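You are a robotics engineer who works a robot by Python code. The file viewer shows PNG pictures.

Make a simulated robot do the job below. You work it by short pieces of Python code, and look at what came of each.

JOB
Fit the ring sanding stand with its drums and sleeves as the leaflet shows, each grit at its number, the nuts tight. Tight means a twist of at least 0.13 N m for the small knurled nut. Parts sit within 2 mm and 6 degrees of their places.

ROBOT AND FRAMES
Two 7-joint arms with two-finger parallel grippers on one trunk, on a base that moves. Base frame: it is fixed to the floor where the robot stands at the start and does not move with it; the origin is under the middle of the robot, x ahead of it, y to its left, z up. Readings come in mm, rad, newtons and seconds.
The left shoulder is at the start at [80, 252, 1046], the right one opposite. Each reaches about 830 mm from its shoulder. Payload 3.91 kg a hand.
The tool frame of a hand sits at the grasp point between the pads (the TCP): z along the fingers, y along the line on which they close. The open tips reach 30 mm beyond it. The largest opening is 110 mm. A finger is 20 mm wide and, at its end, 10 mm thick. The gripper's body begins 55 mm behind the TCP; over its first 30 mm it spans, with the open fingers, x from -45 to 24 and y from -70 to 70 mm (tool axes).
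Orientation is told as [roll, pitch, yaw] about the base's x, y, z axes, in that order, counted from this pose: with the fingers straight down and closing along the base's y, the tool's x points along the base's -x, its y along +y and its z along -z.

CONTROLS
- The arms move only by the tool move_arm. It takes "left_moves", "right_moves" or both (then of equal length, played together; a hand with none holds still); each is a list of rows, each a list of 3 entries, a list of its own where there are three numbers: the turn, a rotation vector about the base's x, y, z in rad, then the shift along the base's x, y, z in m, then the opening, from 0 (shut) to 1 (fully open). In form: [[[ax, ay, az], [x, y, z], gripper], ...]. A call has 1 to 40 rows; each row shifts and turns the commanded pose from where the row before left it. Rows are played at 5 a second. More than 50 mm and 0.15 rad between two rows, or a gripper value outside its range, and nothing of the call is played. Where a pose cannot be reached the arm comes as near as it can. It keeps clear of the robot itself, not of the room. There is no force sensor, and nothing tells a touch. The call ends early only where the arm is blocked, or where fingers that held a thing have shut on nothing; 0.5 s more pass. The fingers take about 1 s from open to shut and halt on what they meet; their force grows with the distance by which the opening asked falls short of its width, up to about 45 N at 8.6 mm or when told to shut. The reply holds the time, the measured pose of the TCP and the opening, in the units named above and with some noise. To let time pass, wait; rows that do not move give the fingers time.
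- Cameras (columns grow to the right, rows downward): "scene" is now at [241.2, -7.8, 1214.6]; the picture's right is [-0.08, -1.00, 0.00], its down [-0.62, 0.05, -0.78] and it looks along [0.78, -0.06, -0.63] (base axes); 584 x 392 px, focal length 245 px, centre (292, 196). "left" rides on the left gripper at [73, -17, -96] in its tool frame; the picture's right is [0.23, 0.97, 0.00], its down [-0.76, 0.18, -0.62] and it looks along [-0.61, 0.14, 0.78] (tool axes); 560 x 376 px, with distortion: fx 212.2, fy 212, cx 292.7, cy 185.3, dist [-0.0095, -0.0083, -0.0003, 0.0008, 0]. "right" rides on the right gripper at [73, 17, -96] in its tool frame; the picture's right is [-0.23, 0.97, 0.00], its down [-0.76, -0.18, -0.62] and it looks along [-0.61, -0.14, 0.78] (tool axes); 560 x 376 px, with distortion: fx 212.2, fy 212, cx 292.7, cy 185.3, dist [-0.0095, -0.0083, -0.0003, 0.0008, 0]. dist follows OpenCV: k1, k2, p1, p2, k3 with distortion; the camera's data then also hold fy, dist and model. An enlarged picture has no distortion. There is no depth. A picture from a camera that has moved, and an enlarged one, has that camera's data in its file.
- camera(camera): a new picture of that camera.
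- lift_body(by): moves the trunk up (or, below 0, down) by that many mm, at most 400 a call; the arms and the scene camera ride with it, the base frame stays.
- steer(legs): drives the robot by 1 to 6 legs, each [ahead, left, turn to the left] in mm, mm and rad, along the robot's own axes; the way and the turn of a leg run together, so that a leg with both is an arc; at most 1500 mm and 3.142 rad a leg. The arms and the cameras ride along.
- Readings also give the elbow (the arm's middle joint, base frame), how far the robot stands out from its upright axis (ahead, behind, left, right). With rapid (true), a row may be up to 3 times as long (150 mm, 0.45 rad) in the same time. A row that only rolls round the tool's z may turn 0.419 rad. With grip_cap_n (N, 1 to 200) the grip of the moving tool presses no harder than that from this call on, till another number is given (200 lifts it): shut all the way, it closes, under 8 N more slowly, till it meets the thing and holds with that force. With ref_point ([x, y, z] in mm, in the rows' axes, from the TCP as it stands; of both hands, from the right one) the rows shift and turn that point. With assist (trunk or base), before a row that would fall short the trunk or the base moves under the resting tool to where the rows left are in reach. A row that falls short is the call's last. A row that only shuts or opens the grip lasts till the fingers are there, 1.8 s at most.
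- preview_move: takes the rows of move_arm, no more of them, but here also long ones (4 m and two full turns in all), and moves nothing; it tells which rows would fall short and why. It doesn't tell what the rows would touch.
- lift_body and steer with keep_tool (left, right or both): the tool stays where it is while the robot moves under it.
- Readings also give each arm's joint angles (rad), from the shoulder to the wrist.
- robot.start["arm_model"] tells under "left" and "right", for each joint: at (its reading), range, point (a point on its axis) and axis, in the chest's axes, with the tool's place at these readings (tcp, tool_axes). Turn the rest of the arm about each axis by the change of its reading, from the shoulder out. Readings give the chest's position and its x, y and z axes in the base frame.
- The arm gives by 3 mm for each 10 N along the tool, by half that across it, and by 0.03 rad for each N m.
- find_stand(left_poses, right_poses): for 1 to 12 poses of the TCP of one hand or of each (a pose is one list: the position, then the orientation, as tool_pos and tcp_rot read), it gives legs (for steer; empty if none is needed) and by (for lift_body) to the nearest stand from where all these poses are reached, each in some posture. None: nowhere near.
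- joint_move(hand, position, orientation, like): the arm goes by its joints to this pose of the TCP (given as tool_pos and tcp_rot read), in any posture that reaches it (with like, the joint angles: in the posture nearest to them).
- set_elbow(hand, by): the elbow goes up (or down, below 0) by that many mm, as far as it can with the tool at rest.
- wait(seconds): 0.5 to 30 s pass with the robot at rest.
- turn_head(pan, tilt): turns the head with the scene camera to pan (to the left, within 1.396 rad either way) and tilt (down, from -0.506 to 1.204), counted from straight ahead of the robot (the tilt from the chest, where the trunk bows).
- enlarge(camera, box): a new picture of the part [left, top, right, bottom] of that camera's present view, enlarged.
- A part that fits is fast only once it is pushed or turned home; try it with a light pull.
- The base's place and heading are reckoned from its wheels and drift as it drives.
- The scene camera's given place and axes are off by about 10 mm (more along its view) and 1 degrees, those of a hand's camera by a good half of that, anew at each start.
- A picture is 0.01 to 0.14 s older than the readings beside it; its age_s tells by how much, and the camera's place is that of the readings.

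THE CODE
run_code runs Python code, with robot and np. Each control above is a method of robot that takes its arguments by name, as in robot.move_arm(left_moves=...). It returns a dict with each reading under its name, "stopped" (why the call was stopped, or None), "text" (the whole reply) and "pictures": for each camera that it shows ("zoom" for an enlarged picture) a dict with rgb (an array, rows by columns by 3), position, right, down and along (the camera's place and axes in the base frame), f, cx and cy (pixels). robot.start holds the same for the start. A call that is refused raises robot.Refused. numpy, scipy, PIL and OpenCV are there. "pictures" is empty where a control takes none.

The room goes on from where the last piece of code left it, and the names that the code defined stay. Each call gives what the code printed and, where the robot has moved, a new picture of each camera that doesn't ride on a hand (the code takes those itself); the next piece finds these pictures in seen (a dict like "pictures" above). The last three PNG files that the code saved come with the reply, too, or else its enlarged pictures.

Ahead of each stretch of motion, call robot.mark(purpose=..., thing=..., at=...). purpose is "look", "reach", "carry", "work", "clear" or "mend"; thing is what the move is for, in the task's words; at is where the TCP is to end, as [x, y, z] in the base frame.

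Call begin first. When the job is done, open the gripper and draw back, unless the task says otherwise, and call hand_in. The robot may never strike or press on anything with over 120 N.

Request:
begin()

```text
The code runs in /workdir/runs/start0.
t: 0.0
left_tool_pos: [432.4, 225.7, 936.7]
left_tcp_rot: [-0.002, 0.001, 0.0]
left_gripper_width: 109.9
left_joint angles: [1.874, 0.824, -0.962, 2.129, 1.623, -2.011, 1.258]
left_elbow: [317.3, 477.8, 994.8]
right_tool_pos: [327.5, -162.9, 1027.2]
right_tcp_rot: [-0.001, 0.0, 0.0]
right_gripper_width: 110.3
right_joint angles: [2.187, 0.654, -0.946, 2.313, 2.063, -2.009, 1.78]
right_elbow: [360.5, -435.0, 1070.7]
trunk travel left (down, up): [-307.0, 207.0]
robot x, y, heading: [1.0, -1.9, -0.001]
stands out: [479.0, 314.0, 556.0, 512.0]
chest position: [63.2, 0.8, 1056.3]
chest axes: [[0.8366, 0.0, -0.5478], [0.0, 1.0, 0.0], [0.5478, 0.0, 0.8366]]
head pan, tilt: [-0.079, 0.675]
at 0 s; pictures: scene
```

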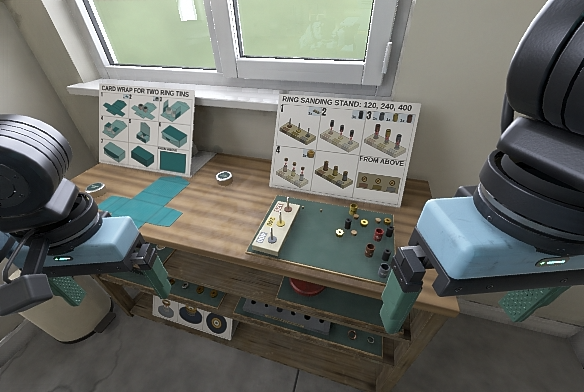

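```python
from PIL import Image
import cv2, json
def save(p,name,scale=1):
    im=Image.fromarray(p['rgb'])
    if scale!=1: im=im.resize((int(im.width*scale),int(im.height*scale)),Image.LANCZOS)
    im.save(name)
print(robot.start.keys())
print(robot.start['arm_model'])
r=robot.enlarge(camera='scene',box=[265,85,425,215])
print(r['text'])
p=r['pictures']['zoom']; print({k:v for k,v in p.items() if k!='rgb'}, p['rgb'].shape)
save(p,'a.png')
r=robot.enlarge(camera='scene',box=[240,180,410,300])
p=r['pictures']['zoom']; save(p,'b.png')
```

```text
dict_keys(['stopped', 'text', 't', 'left_tool_pos', 'left_tcp_rot', 'left_gripper_width', 'left_joint angles', 'left_elbow', 'right_tool_pos', 'right_tcp_rot', 'right_gripper_width', 'right_joint angles', 'right_elbow', 'trunk travel left (down, up)', 'robot x, y, heading', 'stands out', 'chest position', 'chest axes', 'head pan, tilt', 'pictures', 'arm_model'])
{'left': {'at': [1.87431, 0.82397, -0.96255, 2.12843, 1.62263, -2.0101, 1.25873], 'range': [[-1.15192, 2.96706], [-0.40143, 2.56563], [-2.56563, 2.56563], [0.03491, 2.51327], [-2.86234, 2.86234], [-2.00713, 2.00713], [-3.00197, 3.00197]], 'point': [[20.0, 182.0, 0.0], [20.0, 252.0, 0.0], [84.7, 325.3, 20.3], [247.9, 479.5, 89.3], [270.7, 404.7, 156.0], [270.6, 224.7, 262.1], [300.8, 224.7, 216.1]], 'axis': [[0.0, -1.0, 0.0], [-0.2989, 0.0, 0.9543], [-0.6483, -0.7338, -0.2031], [0.6455, -0.3882, -0.6578], [0.0004, 0.8614, -0.508], [-0.7962, -0.3071, -0.5213], [-0.5478, -0.0001, 0.8366]], 'slides': [False, False, False, False, False, False, False], 'tcp': [374.7, 224.7, 103.1], 'tool_axes': [[-0.8366, 0.0, -0.5478], [0.0, 1.0, 0.0001], [0.5478, 0.0001, -0.8366]]}, 'right': {'at': [2.1862, 0.65415, -0.94667, 2.31291, 2.06246, -2.00887, 1.77971], 'range': [[-1.15192, 2.96706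], [-0.40143, 2.56563], [-2.56563, 2.56563], [0.03491, 2.51327], [-2.86234, 2.86234], [-2.00713, 2.00713], [-3.00197, 3.00197]], 'point': [[20.0, -182.0, 0.0], [20.0, -252.0, 0.0], [84.7, -312.8, 45.7], [237.6, -435.2, 175.3], [215.0, -348.5, 225.7], [133.7, -163.4, 278.4], [163.8, -163.4, 232.3]], 'axis': [[0.0, -1.0, 0.0], [0.5773, 0.0, -0.8165], [0.648, -0.6085, 0.4581], [-0.7588, -0.4637, 0.4574], [-0.3894, 0.8859, 0.2521], [0.8185, 0.2073, 0.5359], [0.5478, 0.0, -0.8366]], 'slides': [False, False, False, False, False, False, False], 'tcp': [237.7, -163.4, 119.4], 'tool_axes': [[-0.8366, 0.0001, -0.5478], [0.0001, 1.0, 0.0], [0.5478, 0.0, -0.8366]]}}
3.02 times; it has an f, cx and cy of its own
{'position': array([ 241.2,   -7.8, 1214.6]), 'right': array([-0.0791, -0.9969,  0.    ]), 'down': array([-0.6232,  0.0495, -0.7805]), 'along': array([ 0.7781, -0.0617, -0.6252]), 'f': 738.7, 'cx': 132.2, 'cy': 334.7, 'age_s': 0.042} (392, 584, 3)
at 0 s; pictures: a.png, b.png
```

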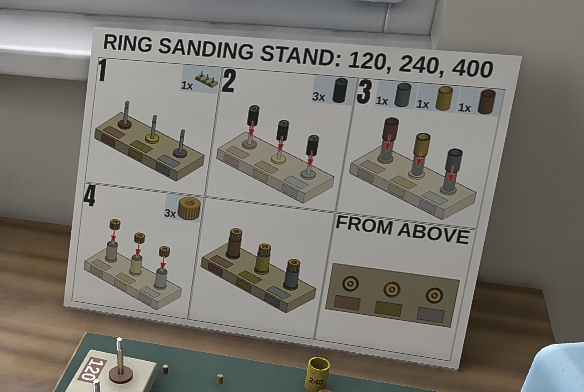

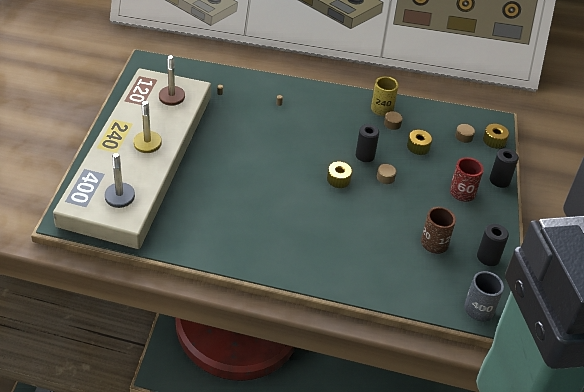

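```python
def zoom(cam,box,name=None,scale=1.5):
    r=robot.enlarge(camera=cam,box=[int(b) for b in box])
    p=r['pictures']['zoom']
    if name: save(p,name,scale)
    return p
z1=zoom('scene',[325,195,415,255],'a.png',2)
z2=zoom('scene',[330,225,420,285],'b.png',2)
z3=zoom('scene',[242,192,338,256],'c.png',2)
```

```text
at 0 s; pictures: a.png, b.png, c.png
```

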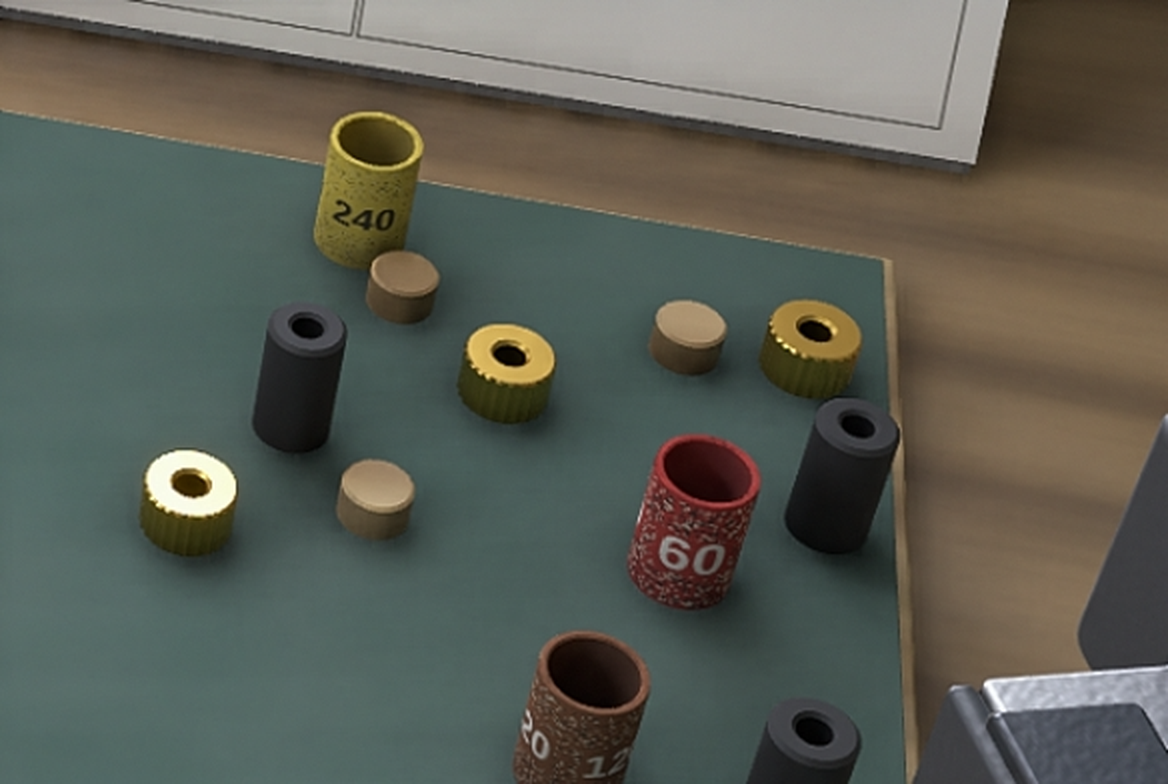

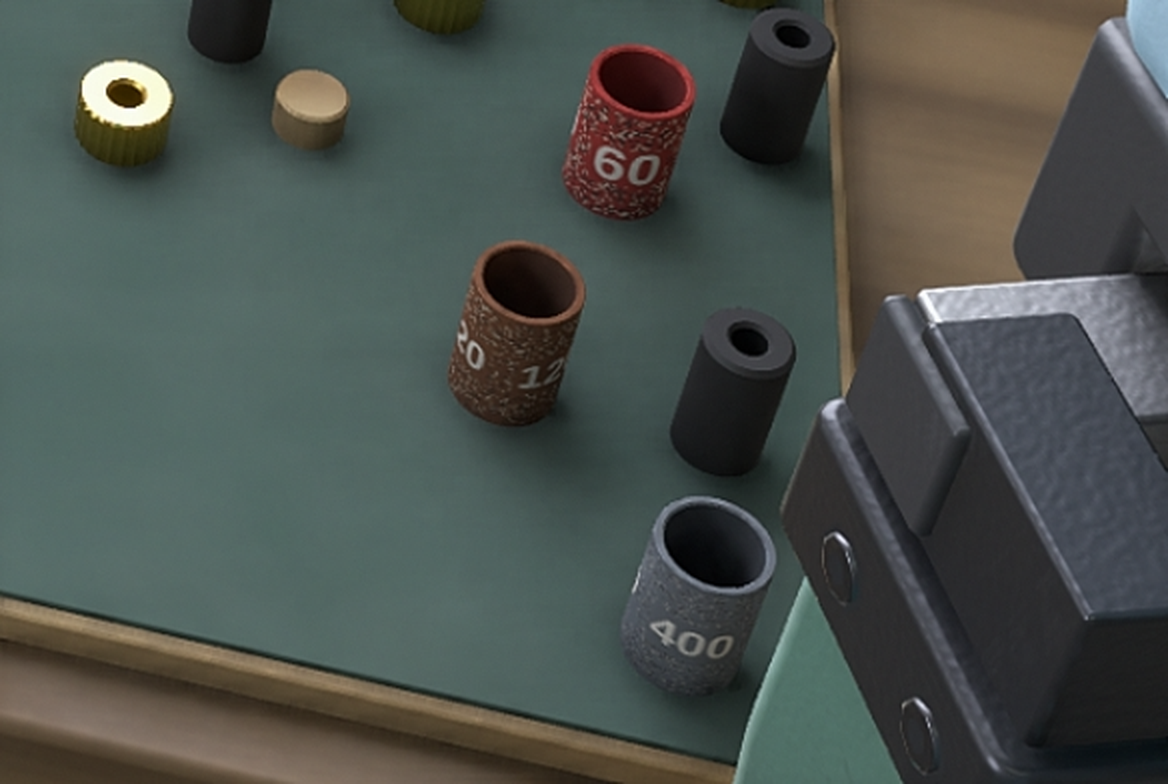

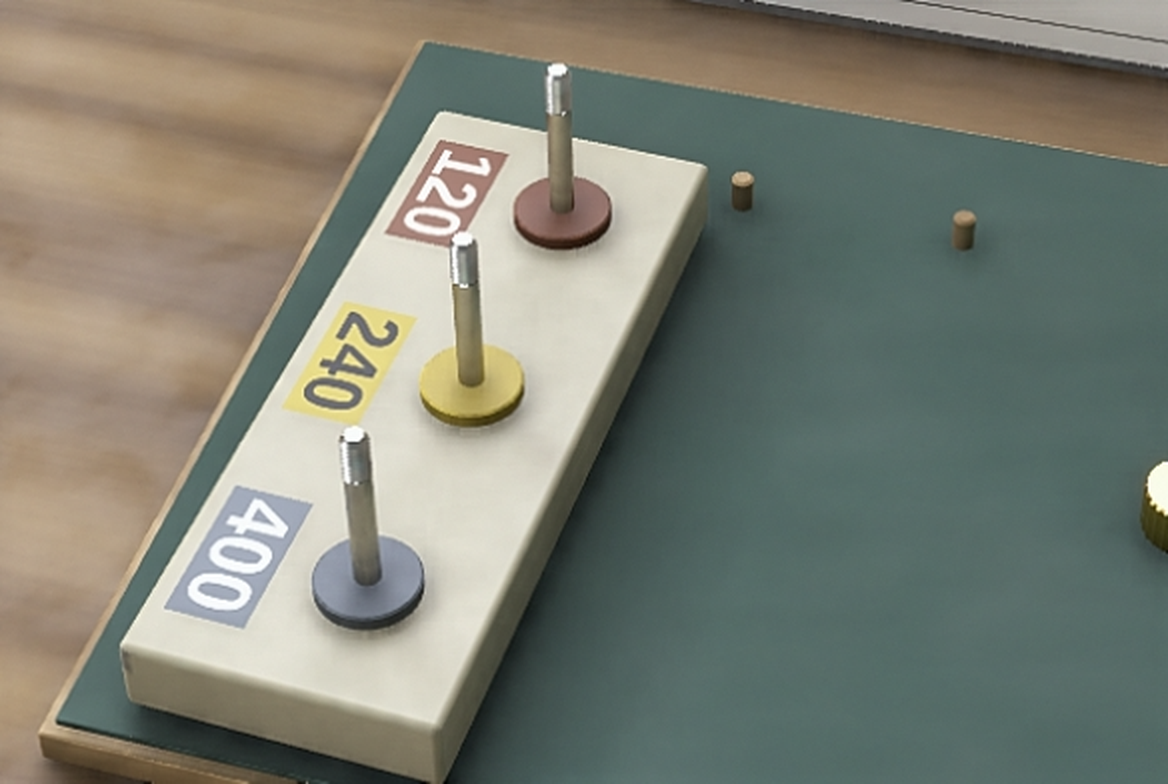

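```python
zoom('scene',[272,100,362,160],'a.png',2)
zoom('scene',[335,100,425,160],'b.png',2)
zoom('scene',[270,140,360,200],'c.png',2)
```

```text
at 0 s; pictures: a.png, b.png, c.png
```

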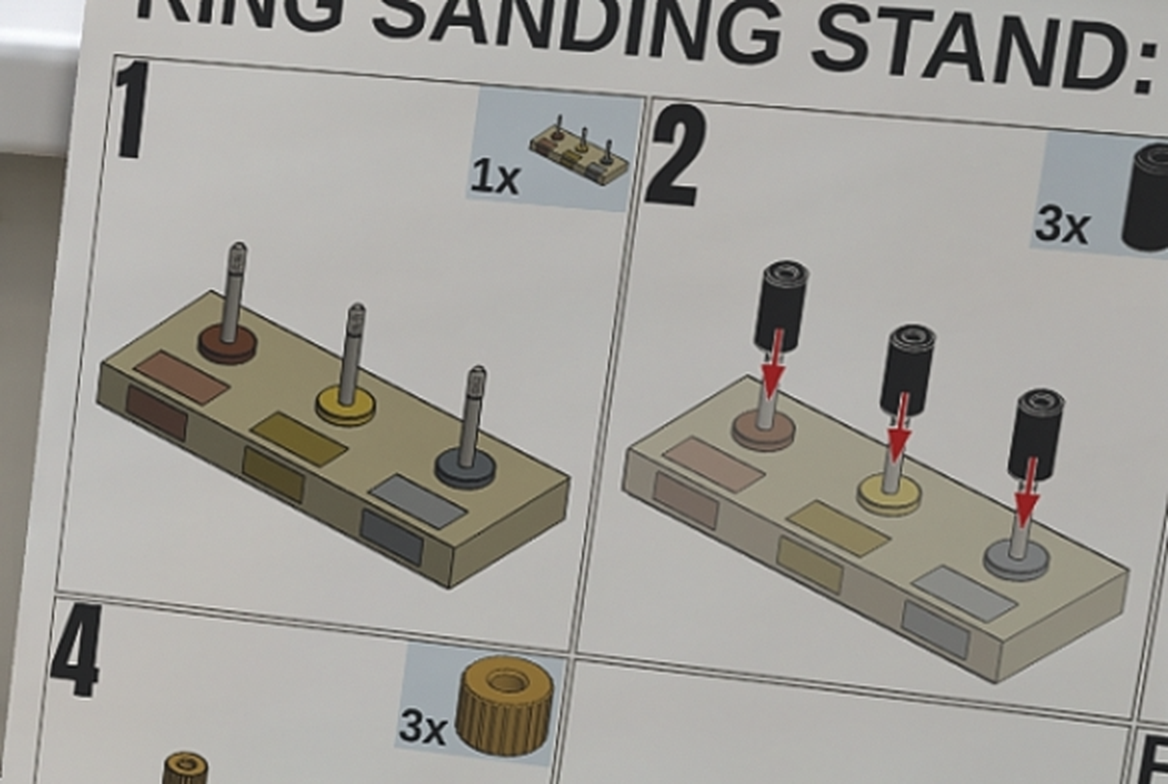

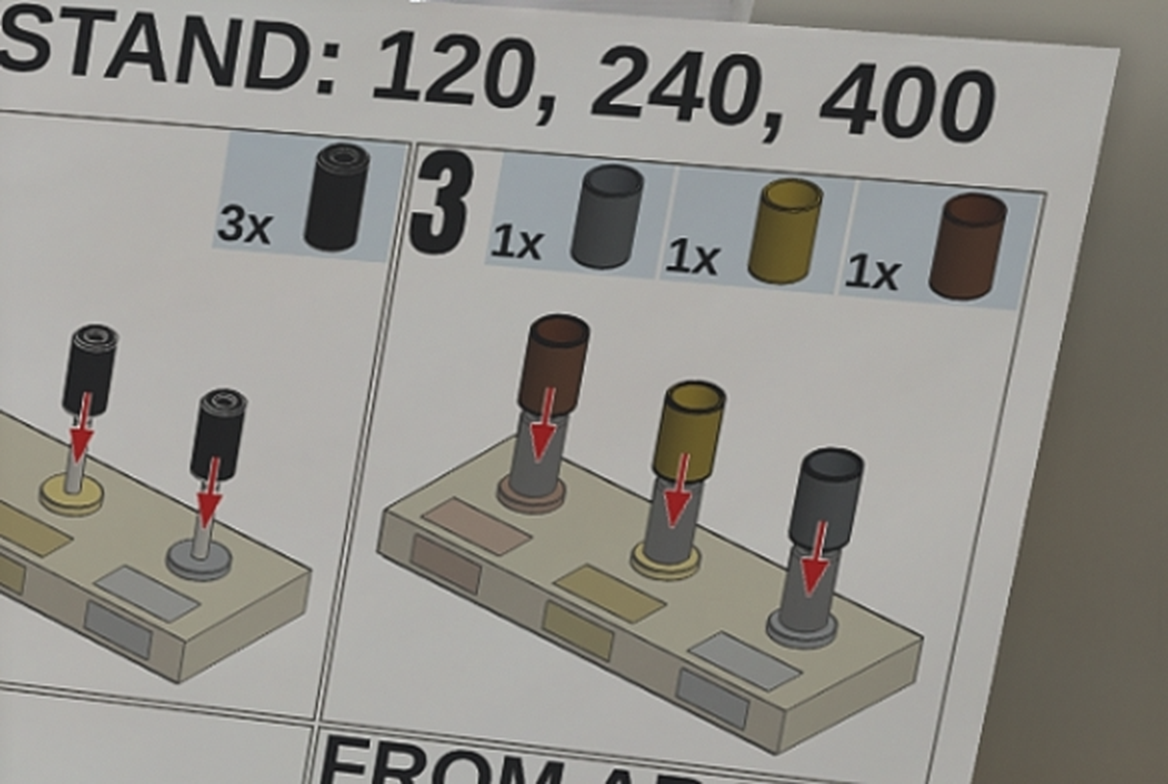

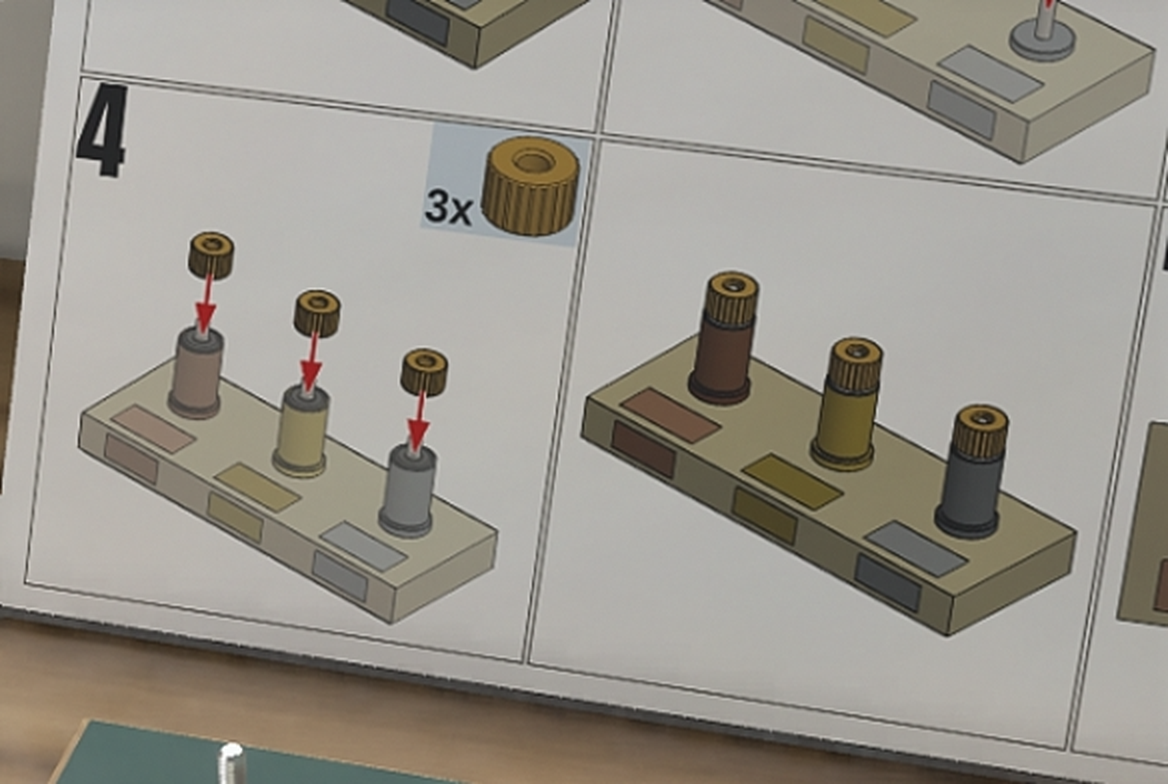

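```python
r=robot.camera(camera='right'); pR0=r['pictures']['right']; print(r['text']); print({k:v for k,v in pR0.items() if k!='rgb'})
save(pR0,'a.png',2)
r=robot.camera(camera='left'); pL0=r['pictures']['left']; print({k:v for k,v in pL0.items() if k!='rgb'})
save(pL0,'b.png',2)
r=robot.camera(camera='scene'); pS0=r['pictures']['scene'];save(pS0,'c.png',2)
print(r)
```

```text
taken
{'position': array([ 254.7, -147.2, 1122.4]), 'right': array([ 2.258e-01,  9.742e-01, -7.000e-04]), 'down': array([ 0.7621, -0.1761,  0.623 ]), 'along': array([ 0.6067, -0.1412, -0.7822]), 'f': 212.2, 'cx': 292.7, 'cy': 185.3, 'fy': 212.0, 'dist': array([-0.0095, -0.0083, -0.0003,  0.0008,  0.    ]), 'model': 'radial', 'age_s': 0.032}
{'position': array([ 359.5,  208.7, 1033. ]), 'right': array([-2.272e-01,  9.739e-01, -4.000e-04]), 'down': array([0.7613, 0.1778, 0.6236]), 'along': array([ 0.6074,  0.1413, -0.7818]), 'f': 212.2, 'cx': 292.7, 'cy': 185.3, 'fy': 212.0, 'dist': array([-0.0095, -0.0083, -0.0003,  0.0008,  0.    ]), 'model': 'radial', 'age_s': 0.033}
{'stopped': None, 'text': 'taken', 'taken': '', 'pictures': {'scene': {'position': array([ 241.2,   -7.8, 1214.6]), 'right': array([-0.0791, -0.9969,  0.    ]), 'down': array([-0.6232,  0.0495, -0.7805]), 'along': array([ 0.7781, -0.0617, -0.6252]), 'f': 245.0, 'cx': 292.0, 'cy': 196.0, 'age_s': 0.042, 'rgb': array([[[ 83,  81,  66],
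        [ 82,  79,  65],
        [ 86,  82,  69],
        ...,
        [ 67,  70,  75],
        [ 72,  74,  80],
        [ 68,  71,  77]],

       [[ 87,  85,  70],
        [ 82,  79,  66],
        [ 81,  78,  65],
        ...,
        [ 67,  70,  76],
        [ 68,  70,  76],
        [ 68,  71,  77]],

       [[103, 101,  88],
        [102, 100,  86],
        [ 91,  88,  76],
        ...,
        [ 66,  68,  74],
        [ 68,  71,  77],
        [ 71,  73,  79]],

       ...,

       [[ 87,  85,  83],
        [ 87,  86,  83],
        [ 86,  85,  82],
        ...,
        [ 70,  68,  64],
        [ 70,  67,  63],
        [ 71,  68,  65]],

       [[ 88,  87,  85],
        [ 87,  85,  83],
        [ 87,  85,  83],
        ...,
        [ 68,  67,  62],
        [ 69,  67,  62],
        [ 70,  68,  64]],

       [[ 88,  86,  85],
        [ 87,  85,  82],
        [ 86,  85,  83],
        ...,
        [ 68,  67,  63],
        [ 69,  68,  63],
        [ 73,  70,  65]]], shape=(392, 584, 3), dtype=uint8)}}}
at 0 s; pictures: a.png, b.png, c.png
```

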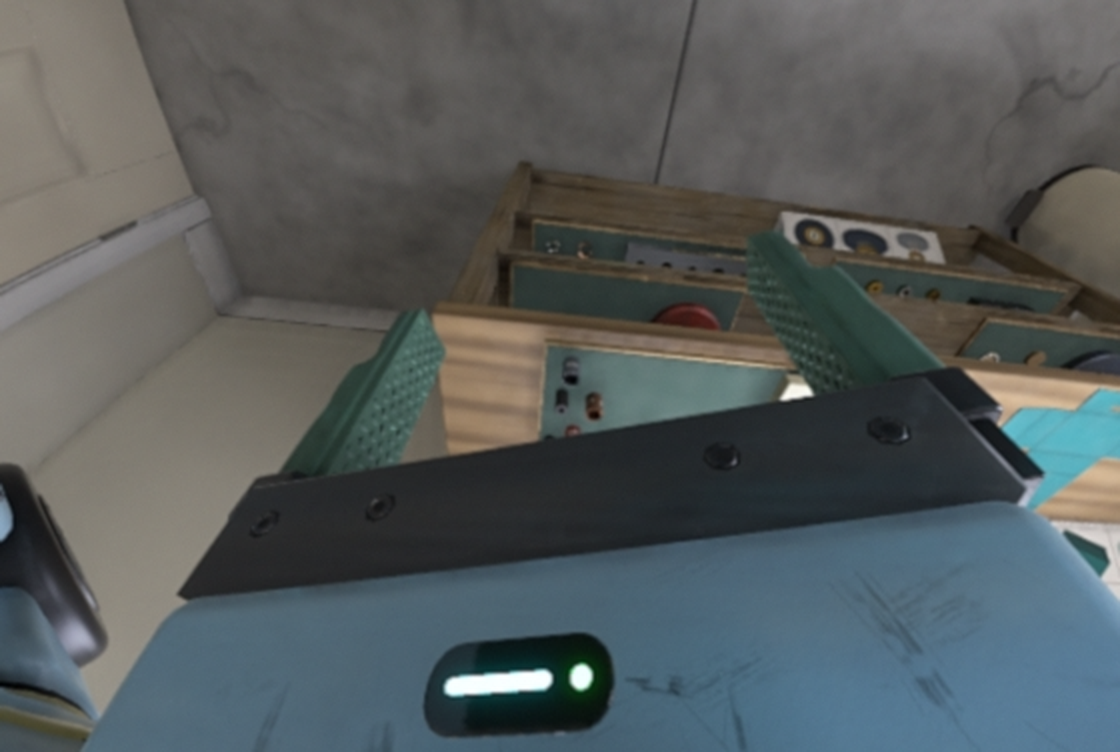

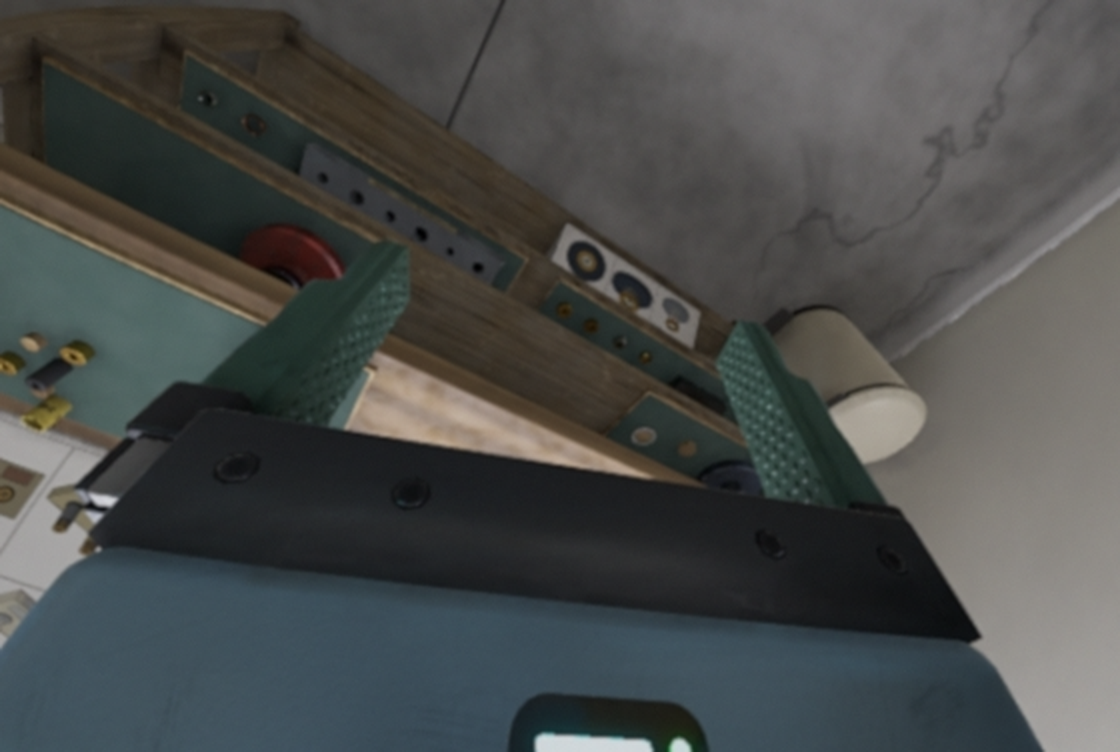

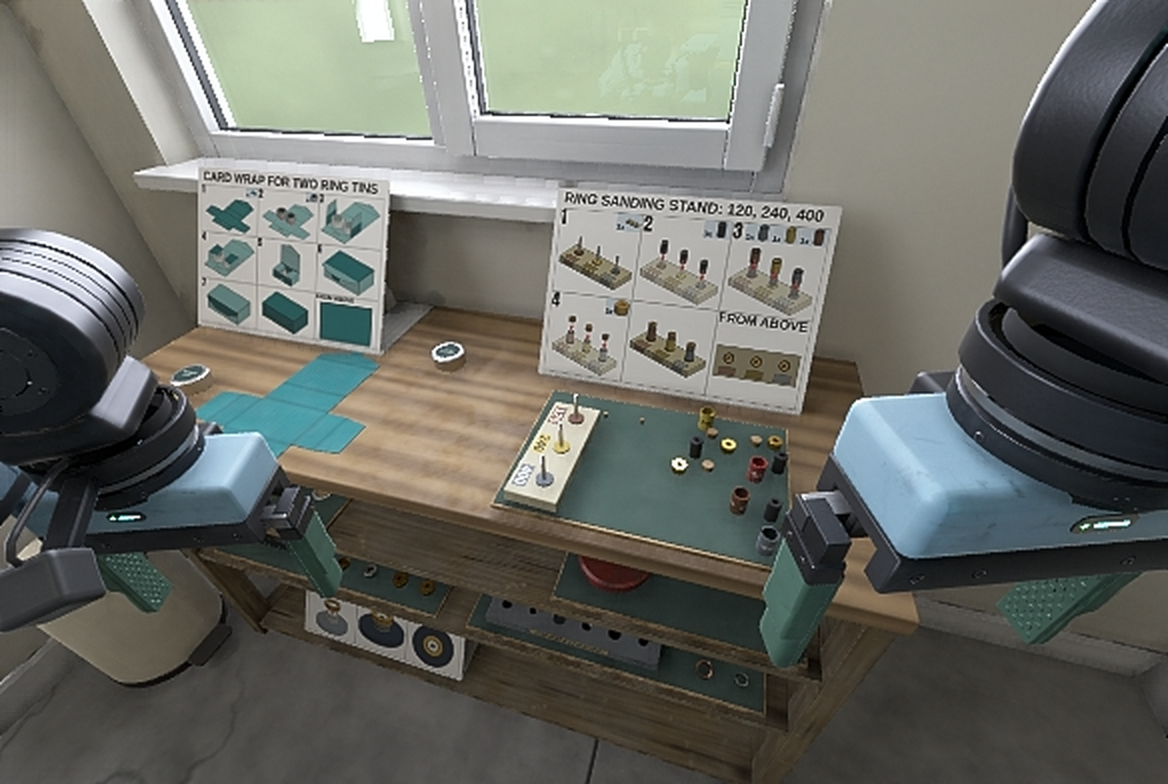

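```python
zr0=zoom('right',[250,165,340,225],'a.png',2)
zl0=zoom('left',[0,160,90,220],'b.png',2)
for z in (zr0,zl0,z1,z2,z3): print({k:v for k,v in z.items() if k!='rgb'}, z['rgb'].shape)
```

```text
{'position': array([ 254.7, -147.2, 1122.4]), 'right': array([ 2.258e-01,  9.742e-01, -7.000e-04]), 'down': array([ 0.7621, -0.1761,  0.623 ]), 'along': array([ 0.6067, -0.1412, -0.7822]), 'f': 1319.7, 'cx': 265.7, 'cy': 127.1, 'age_s': 0.032} (375, 560, 3)
{'position': array([ 359.5,  208.7, 1033. ]), 'right': array([-2.272e-01,  9.739e-01, -4.000e-04]), 'down': array([0.7613, 0.1778, 0.6236]), 'along': array([ 0.6074,  0.1413, -0.7818]), 'f': 1115.5, 'cx': 1645.8, 'cy': 160.5, 'age_s': 0.033} (375, 560, 3)
{'position': array([ 241.2,   -7.8, 1214.6]), 'right': array([-0.0791, -0.9969,  0.    ]), 'down': array([-0.6232,  0.0495, -0.7805]), 'along': array([ 0.7781, -0.0617, -0.6252]), 'f': 1589.6, 'cx': -214.1, 'cy': 7.8, 'age_s': 0.042} (392, 584, 3)
{'position': array([ 241.2,   -7.8, 1214.6]), 'right': array([-0.0791, -0.9969,  0.    ]), 'down': array([-0.6232,  0.0495, -0.7805]), 'along': array([ 0.7781, -0.0617, -0.6252]), 'f': 1589.6, 'cx': -246.6, 'cy': -186.8, 'age_s': 0.042} (392, 584, 3)
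{'position': array([ 241.2,   -7.8, 1214.6]), 'right': array([-0.0791, -0.9969,  0.    ]), 'down': array([-0.6232,  0.0495, -0.7805]), 'along': array([ 0.7781, -0.0617, -0.6252]), 'f': 1490.3, 'cx': 304.2, 'cy': 25.7, 'age_s': 0.042} (392, 584, 3)
at 0 s; pictures: a.png, b.png
```

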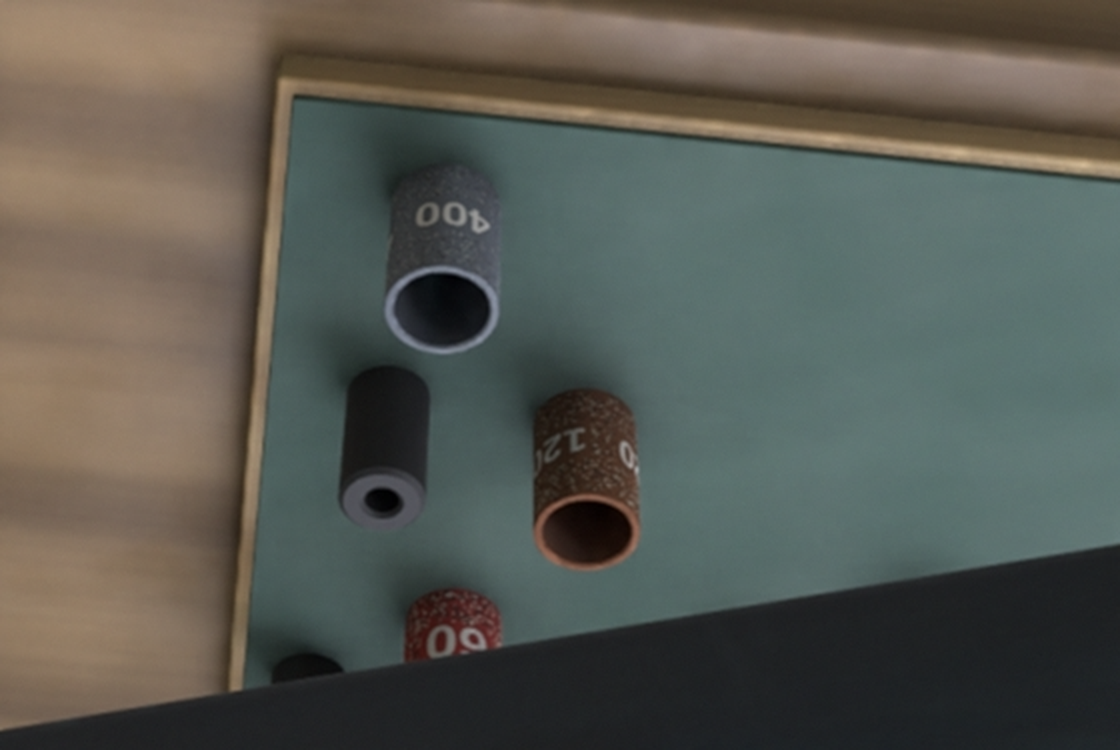

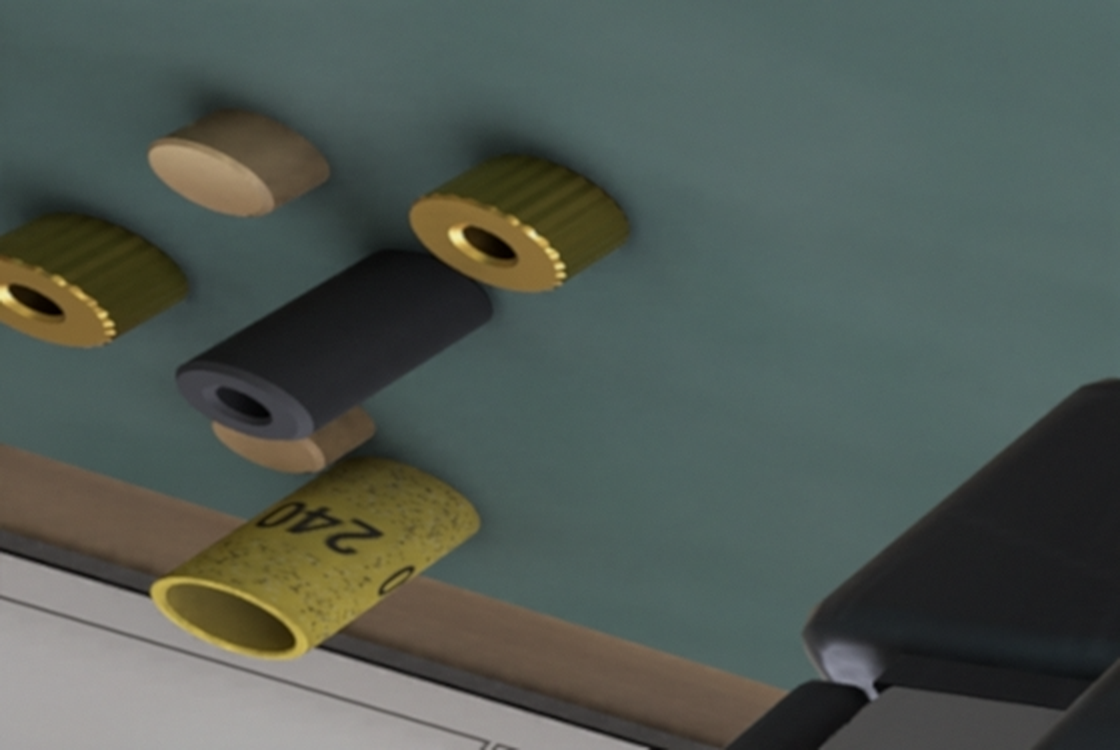

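```python
from scipy.spatial.transform import Rotation as Rot
from scipy.optimize import least_squares
np.set_printoptions(precision=2,suppress=True,linewidth=160)
def ray(p,u,v):
    d=p['along']+p['right']*(u-p['cx'])/p['f']+p['down']*(v-p['cy'])/p['f']
    return p['position'],d/np.linalg.norm(d)
def tri(rays):
    A=np.zeros((3,3));b=np.zeros(3)
    for o,d in rays:
        M=np.eye(3)-np.outer(d,d);A+=M;b+=M@o
    x=np.linalg.solve(A,b)
    return x,[float(np.linalg.norm(np.cross(x-o,d))) for o,d in rays]
def onz(p,u,v,z):
    o,d=ray(p,u,v); return o+d*(z-o[2])/d[2]
h=lambda u,v:((u+.5)/2-.5,(v+.5)/2-.5)
print('400',tri([ray(z2,*h(714,546)),ray(zr0,*h(442,309))]))
print('drum',tri([ray(z2,*h(748,339)),ray(zr0,*h(382,500))]))
print('120',tri([ray(z2,*h(529,283)),ray(zr0,*h(586,532))]))
print('240',tri([ray(z1,*h(376,141)),ray(zl0,*h(230,617))]))
print('drumA',tri([ray(z1,*h(307,326)),ray(zl0,*h(242,403))]))
print('nutA',tri([ray(z1,*h(191,482)),ray(zl0,*h(486,243))]))
```

```text
400 (array([ 535.58, -228.66,  772.13]), [0.8552744838221313, 0.8552744838218661])
drum (array([ 576.31, -250.3 ,  772.65]), [0.4965683879901739, 0.49656838799014047])
120 (array([ 588.46, -214.72,  776.72]), [0.24525540347393943, 0.24525540347400374])
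240 (array([ 727.19, -214.13,  780.67]), [0.4226417779829082, 0.42264177798286945])
drumA (array([ 674.57, -185.79,  780.12]), [0.18112268313602506, 0.18112268313621616])
nutA (array([ 652.7 , -160.1 ,  761.23]), [0.046082808666955175, 0.04608280866683981])
at 0 s; pictures: none, as the robot has not moved
```

```python
zt=778
P={}
for n,(z,u,v,zz) in dict(s400=(z2,714,546,zt),dC=(z2,748,339,zt),s120=(z2,529,283,zt),s240=(z1,376,141,zt),dA=(z1,307,326,zt),dB=(z1,856,424,zt),s60=(z1,708,471,zt),
   nA=(z1,191,482,760),nB=(z1,511,353,760),nC=(z1,815,329,760),w1=(z1,377,485,757),w2=(z1,405,272,757),w3=(z1,690,322,757)).items():
    P[n]=onz(z,*h(u,v),zz); print(n,P[n])
def width(z,u1,u2,v,X):
    return abs(u2-u1)/2/z['f']*((X-z['position'])@z['along'])
print('sleeve',width(z1,329,423,141,P['s240']),'drum',width(z1,267,347,326,P['dA']),'nut',width(z1,143,238,482,P['nA']))
for n,(u,v) in dict(m1=(425,42),m2=(58,722),peg1=(742,207),peg2=(963,245)).items(): print(n,onz(z3,*h(u,v),748))
print('corner',onz(z1,*h(885,260),748))
for n,(u,v) in dict(c1=(441,111),c2=(706,165),c3=(437,729),c4=(121,644)).items(): print(n,onz(z3,*h(u,v),765))
print(onz(z3,*h(130,702),748))
for n,(u,v,u2,v2) in dict(p120=(562,208,558,69),p240=(471,381,463,238),p400=(367,577,354,433)).items():
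    b=onz(z3,*h(u,v),768)
    o,d=ray(z3,*h(u2,v2)); t=tri([(b,np.array([0,0,1.])),(o,d)])
    print(n,b,t, width(z3,0,26,0,t[0]))
print('leaflet',onz(pS0,270,186,740),onz(pS0,401,207,740))
```

```text
s400 [ 532.62 -226.28  778.  ]
dC [ 572.81 -247.74  778.  ]
s120 [ 587.73 -214.28  778.  ]
s240 [ 729.56 -215.34  778.  ]
dA [ 676.42 -186.64  778.  ]
dB [ 642.2  -283.41  778.  ]
s60 [ 632.65 -251.16  778.  ]
nA [ 653.88 -160.52  760.  ]
nB [ 683.47 -233.08  760.  ]
nC [ 685.33 -296.94  760.  ]
w1 [ 652.96 -197.39  757.  ]
w2 [ 711.57 -219.85  757.  ]
w3 [ 692.28 -274.02  757.  ]
sleeve 19.684709754709708 drum 15.667969829169616 nut 18.369614224694924
m1 [829.54  -8.07 748.  ]
m2 [621.52  70.11 748.  ]
peg1 [761.29 -80.43 748.  ]
peg2 [ 744.09 -129.96  748.  ]
corner [ 716.35 -327.59  748.  ]
c1 [781.69 -11.   765.  ]
c2 [757.44 -71.17 765.  ]
c3 [600.37  -3.86 765.  ]
c4 [625.69  56.34 765.  ]
[625.35  56.3  748.  ]
p120 [741.86 -36.91 768.  ] (array([741.88, -36.68, 808.26]), [0.23373226710375677, 0.2337322671037279]) 5.629906324683544
p240 [688.79 -14.15 768.  ] (array([688.79, -13.93, 808.65]), [0.21921714470785245, 0.2192171447078566]) 5.255203878454733
p400 [636.29   8.55 768.  ] (array([636.28,   8.75, 808.43]), [0.19482071648229699, 0.194820716482303]) 4.887779141410955
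leaflet [889.61  12.83 740.  ] [ 755.11 -369.37  740.  ]
at 0 s; pictures: none, as the robot has not moved
```

```python
R0=np.diag([-1.,1,-1])
def Rof(rpy): return Rot.from_euler('xyz',rpy).as_matrix()@R0
def rpyof(R): return Rot.from_matrix(R@R0).as_euler('xyz')
AM=robot.start['arm_model']
def fk(hand,q,chest_p,chest_ax,allpts=False):
    m=AM[hand]; R=np.eye(3); t=np.zeros(3); pts=[]
    for i in range(7):
        a=np.array(m['axis'][i]);a/=np.linalg.norm(a); p=np.array(m['point'][i])
        pts.append(R@p+t)
        Ri=Rot.from_rotvec(a*(q[i]-m['at'][i])).as_matrix()
        t=R@(p-Ri@p)+t; R=R@Ri
    C=np.array(chest_ax).T
    pos=C@(R@np.array(m['tcp'])+t)+chest_p; Rt=C@R@np.array(m['tool_axes']).T
    if allpts: return pos,Rt,np.array([C@p+chest_p for p in pts])
    return pos,Rt
def ik(hand,pos,R,q0,cp,ca,w=0.5):
    rg=np.array(AM[hand]['range']); q0=np.clip(q0,rg[:,0]+1e-3,rg[:,1]-1e-3)
    def f(q):
        p,Rt=fk(hand,q,cp,ca)
        return np.r_[p-pos,300*Rot.from_matrix(Rt@R.T).as_rotvec(),w*(q-q0)[:6]]
    s=least_squares(f,q0,bounds=(rg[:,0],rg[:,1]))
    return s.x,np.linalg.norm(s.fun[:6])
S=robot.start
cp=np.array(S['chest position']);ca=np.array(S['chest axes'])
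print(fk('right',S['right_joint angles'],cp,ca))
print('legs',onz(pR0,262,81,0),onz(pS0,132,316,0),'edge',onz(pS0,458,314,740),onz(pS0,200,250,740))
for sh in ([140,40,0],):
    print(sh)
    for n,pos,yaw in [('dC',[573,-248,793],-1.05),('dB',[642,-283,793],-1.05),('s400',[533,-226,793],-1.05),('s240',[730,-215,793],-1.05),('nC',[685,-297,781],-1.3),('nC',[685,-297,781],1.3),('p120',[742,-37,860],-1.05),('p400',[636,9,860],-1.05),('p400',[636,9,830],3.0)]:
        q,e=ik('right',np.array(pos,float),Rof([0,0,yaw]),np.array(S['right_joint angles'][:6]+[0]) if isinstance(S['right_joint angles'],list) else np.r_[S['right_joint angles'][:6],0],cp+sh,ca)
        print(n,q,round(e,2),fk('right',q,cp+sh,ca,True)[2][3])
    for tilt in (0.9,1.05,1.2):
        Rl=Rof([0,-tilt,-0.407]); tip=np.array([632,10,757.]); pos=tip-30*Rl[:,2]
        q,e=ik('left',pos,Rl,np.array(S['left_joint angles']),cp+sh,ca); print('L',tilt,Rl[:,2],q,round(e,2),fk('left',q,cp+sh,ca,True)[2][[3,5]].ravel())
print(robot.find_stand(right_poses=[[573,-248,793,0,0,-1.05],[730,-215,793,0,0,-1.05],[685,-297,781,0,0,-1.3],[742,-37,880,0,0,-1.05],[636,9,860,0,0,-1.05]]))
```

```text
(array([ 327.37, -162.6 , 1026.31]), array([[-1., -0.,  0.],
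       [-0.,  1.,  0.],
       [-0.,  0., -1.]]))
legs [ 460.39 -348.91    0.  ] [873.54 731.92   0.  ] edge [ 442.37 -345.96  740.  ] [640.32 184.82 740.  ]
[140, 40, 0]
dC [ 1.72  1.09 -1.26  2.14  1.36 -1.61  2.06] 0.0 [ 385.75 -493.42  978.26]
dB [ 1.76  1.03 -1.26  1.85  1.37 -1.6   1.84] 0.0 [ 405.33 -481.2   979.26]
s400 [ 1.69  1.1  -1.27  2.29  1.34 -1.62  2.2 ] 0.0 [ 381.79 -495.06  975.6 ]
s240 [ 1.87  0.7  -1.33  1.48  1.35 -1.61  1.8 ] 0.0 [ 485.05 -402.82  977.25]
nC [ 1.78  0.95 -1.28  1.65  1.36 -1.58  1.97] 0.0 [ 425.89 -464.8   975.3 ]
nC [ 1.78  0.95 -1.28  1.65  1.36 -1.58 -0.63] 0.0 [ 425.92 -464.78  975.29]
p120 [ 2.05  0.28 -1.39  1.27  1.43 -1.69  2.03] 0.0 [ 546.91 -274.05 1017.46]
p400 [ 2.    0.3  -1.37  1.69  1.44 -1.74  2.41] 0.0 [ 543.66 -281.68 1002.06]
p400 [ 1.95  0.3  -1.4   1.68  1.39 -1.7  -1.65] 0.0 [ 540.9  -282.75  986.16]
L 0.9 [ 0.72 -0.31 -0.62] [ 1.64  0.37 -1.6   2.12  0.18 -1.43  1.37] 0.0 [499.53 385.82 887.75 473.73  78.25 893.79]
L 1.05 [ 0.8  -0.34 -0.5 ] [ 1.63  0.39 -1.7   2.14 -0.05 -1.4   1.47] 0.0 [495.56 391.34 884.15 456.74  85.58 866.5 ]
L 1.2 [ 0.86 -0.37 -0.36] [ 1.67  0.38 -1.84  2.12 -0.26 -1.4   1.63] 0.0 [499.05 390.3  889.6  443.69  91.22 836.75]
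{'stopped': None, 'text': 'legs: [[225.0, 0.0, 0.0]]\nby: 0.0', 'legs': [[225.0, 0.0, 0.0]], 'by': 0.0, 'pictures': {}}
at 0 s; pictures: scene
```

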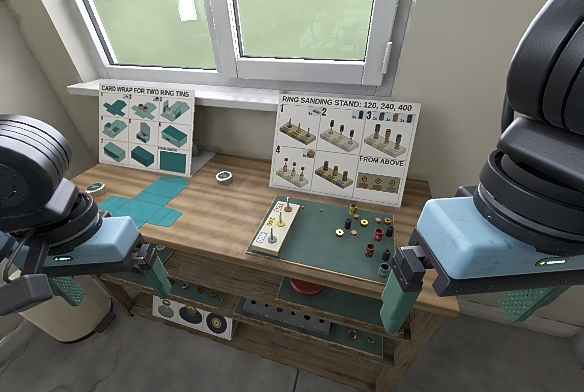

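```python
for ps in [[573,-248,793,0,0,-1.05],[730,-215,793,0,0,-1.05],[685,-297,781,0,0,-1.3],[742,-37,880,0,0,-1.05],[742,-37,810,0,0,-1.05],[636,9,860,0,0,-1.05]]:
    print(ps,robot.find_stand(right_poses=[ps])['text'].replace('\n',' '))
for dx in (140,180,220):
  for tgt in ([742,-37,810],[730,-215,793]):
    d=(np.array(tgt)-[dx,40,0]-np.array(S['right_tool_pos']))/1000
    print(dx,tgt,robot.preview_move(right_moves=[[[0,0,-1.05],d.tolist(),0.3]])['text'])
```

```text
[573, -248, 793, 0, 0, -1.05] legs: [] by: 0.0
[730, -215, 793, 0, 0, -1.05] legs: [[150.0, 0.0, 0.0]] by: 0.0
[685, -297, 781, 0, 0, -1.3] legs: [[75.0, 0.0, 0.0]] by: -100.0
[742, -37, 880, 0, 0, -1.05] legs: [[225.0, 0.0, 0.0]] by: 0.0
[742, -37, 810, 0, 0, -1.05] legs: [[150.0, 75.0, 0.0]] by: -100.0
[636, 9, 860, 0, 0, -1.05] legs: [[75.0, 75.0, 0.0]] by: 0.0
140 [742, -37, 810] every row is in reach
140 [730, -215, 793] every row is in reach
180 [742, -37, 810] every row is in reach
180 [730, -215, 793] every row is in reach
220 [742, -37, 810] every row is in reach
220 [730, -215, 793] every row is in reach
at 0 s; pictures: scene
```

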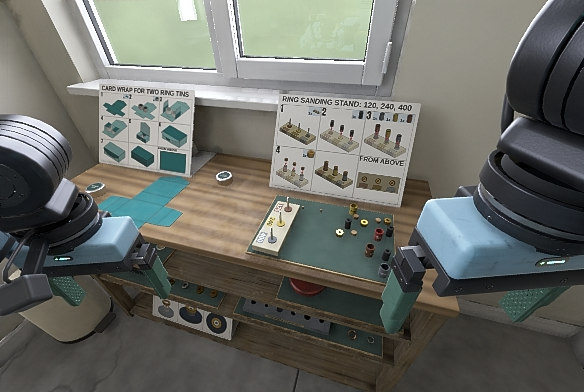

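```python
sh=np.array([150,40,0])
cur=np.array(S['right_tool_pos']);yaw=0;rows=[]
for tgt,y in [([573,-248,840],-1.05),([533,-226,793],-1.05),([742,-37,885],-1.05),([636,9,885],-1.05),([685,-297,781],-1.3),([742,-37,830],-1.5)]:
    t=np.array(tgt)-sh; rows.append([[0,0,y-yaw],((t-cur)/1000).tolist(),.3]);cur=t;yaw=y
rows+= [[[0,0,2.7],[0,0,0],.3]]*2
r=robot.preview_move(right_moves=rows);print(r)
for tilt in (0.9,1.05,1.2):
    Rl=Rof([0,-tilt,-0.407]); tip=np.array([632,10,757.]); pos=tip-30*Rl[:,2]-sh
    print(tilt,robot.preview_move(left_moves=[[Rot.from_matrix(Rl@R0).as_rotvec().tolist(),((pos-np.array(S['left_tool_pos']))/1000).tolist(),1]])['text'])
# keep sharp pictures from the start stand
start_z=dict(z1=z1,z2=z2,z3=z3,zr0=zr0,zl0=zl0)
```

```text
{'stopped': None, 'text': 'every row is in reach', 'every row is in reach': '', 'pictures': {}}
0.9 every row is in reach
1.05 every row is in reach
1.2 every row is in reach
at 0 s; pictures: scene
```

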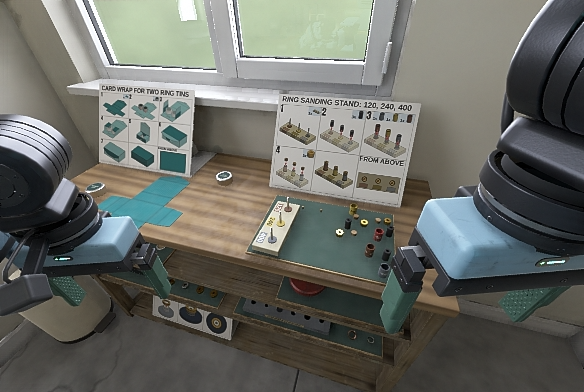

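```python
robot.mark(purpose='reach',thing='drums and ring sanding stand',at=[478,-123,1027])
r=robot.steer(legs=[[150,40,0]]);print(r['text']);last=r
```

```text
t: 1.9
left_tool_pos: [581.7, 267.1, 938.4]
left_tcp_rot: [-0.002, 0.001, 0.002]
left_gripper_width: 109.9
left_joint angles: [1.874, 0.824, -0.962, 2.129, 1.623, -2.011, 1.258]
left_elbow: [467.1, 520.9, 995.9]
right_tool_pos: [477.3, -121.7, 1027.4]
right_tcp_rot: [0.0, 0.0, 0.004]
right_gripper_width: 110.3
right_joint angles: [2.187, 0.654, -0.946, 2.313, 2.063, -2.009, 1.78]
right_elbow: [509.7, -392.1, 1075.3]
trunk travel left (down, up): [-307.0, 207.0]
robot x, y, heading: [149.1, 42.2, 0.001]
stands out: [479.0, 315.0, 555.0, 512.0]
chest position: [214.1, 41.8, 1056.8]
chest axes: [[0.8367, 0.0024, -0.5476], [-0.0027, 1.0, 0.0001], [0.5476, 0.0014, 0.8368]]
head pan, tilt: [-0.079, 0.675]
at 2 s; pictures: scene
```

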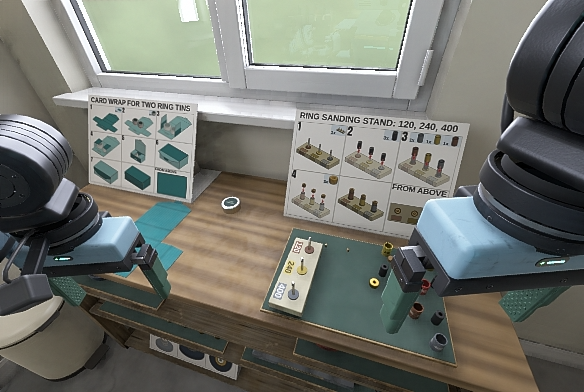

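```python
def meta(p): return {k:v for k,v in p.items() if k!='rgb'}
np.set_printoptions(precision=4,suppress=True,linewidth=160)
for c,p0 in (('right',pR0),('left',pL0),('scene',pS0)):
    for i in range(2):
        r=robot.camera(camera=c);p=r['pictures'][c]
        print(c,p['position'],p['position']-p0['position'],p['right']-p0['right'],p['along']-p0['along'])
    if c=='right': save(p,'a.png',2)
    if c=='left': save(p,'b.png',2)
z=zoom('scene',[255,235,365,315],'c.png',2)
print([a for a in dir(robot) if not a.startswith('_')])
```

```text
right [ 405.1 -104.5 1123.1] [150.4  42.7   0.7] [-0.0002  0.      0.0023] [ 0.0003  0.0019 -0.0002]
right [ 405.1 -104.5 1123.1] [150.4  42.7   0.7] [-0.0002  0.      0.0023] [ 0.0003  0.0019 -0.0002]
left [ 509.2  251.5 1034.4] [149.7  42.8   1.4] [-0.0021 -0.0005  0.0009] [-0.0003  0.0021  0.0002]
left [ 509.2  251.5 1034.4] [149.7  42.8   1.4] [-0.0021 -0.0005  0.0009] [-0.0003  0.0021  0.0002]
scene [ 391.1   33.3 1214.7] [149.9  41.1   0.1] [ 0.0027 -0.0002 -0.0002] [0.0003 0.0021 0.0003]
scene [ 391.1   33.3 1214.7] [149.9  41.1   0.1] [ 0.0027 -0.0002 -0.0002] [0.0003 0.0021 0.0003]
['Refused', 'start']
at 2 s; pictures: a.png, b.png, c.png
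```

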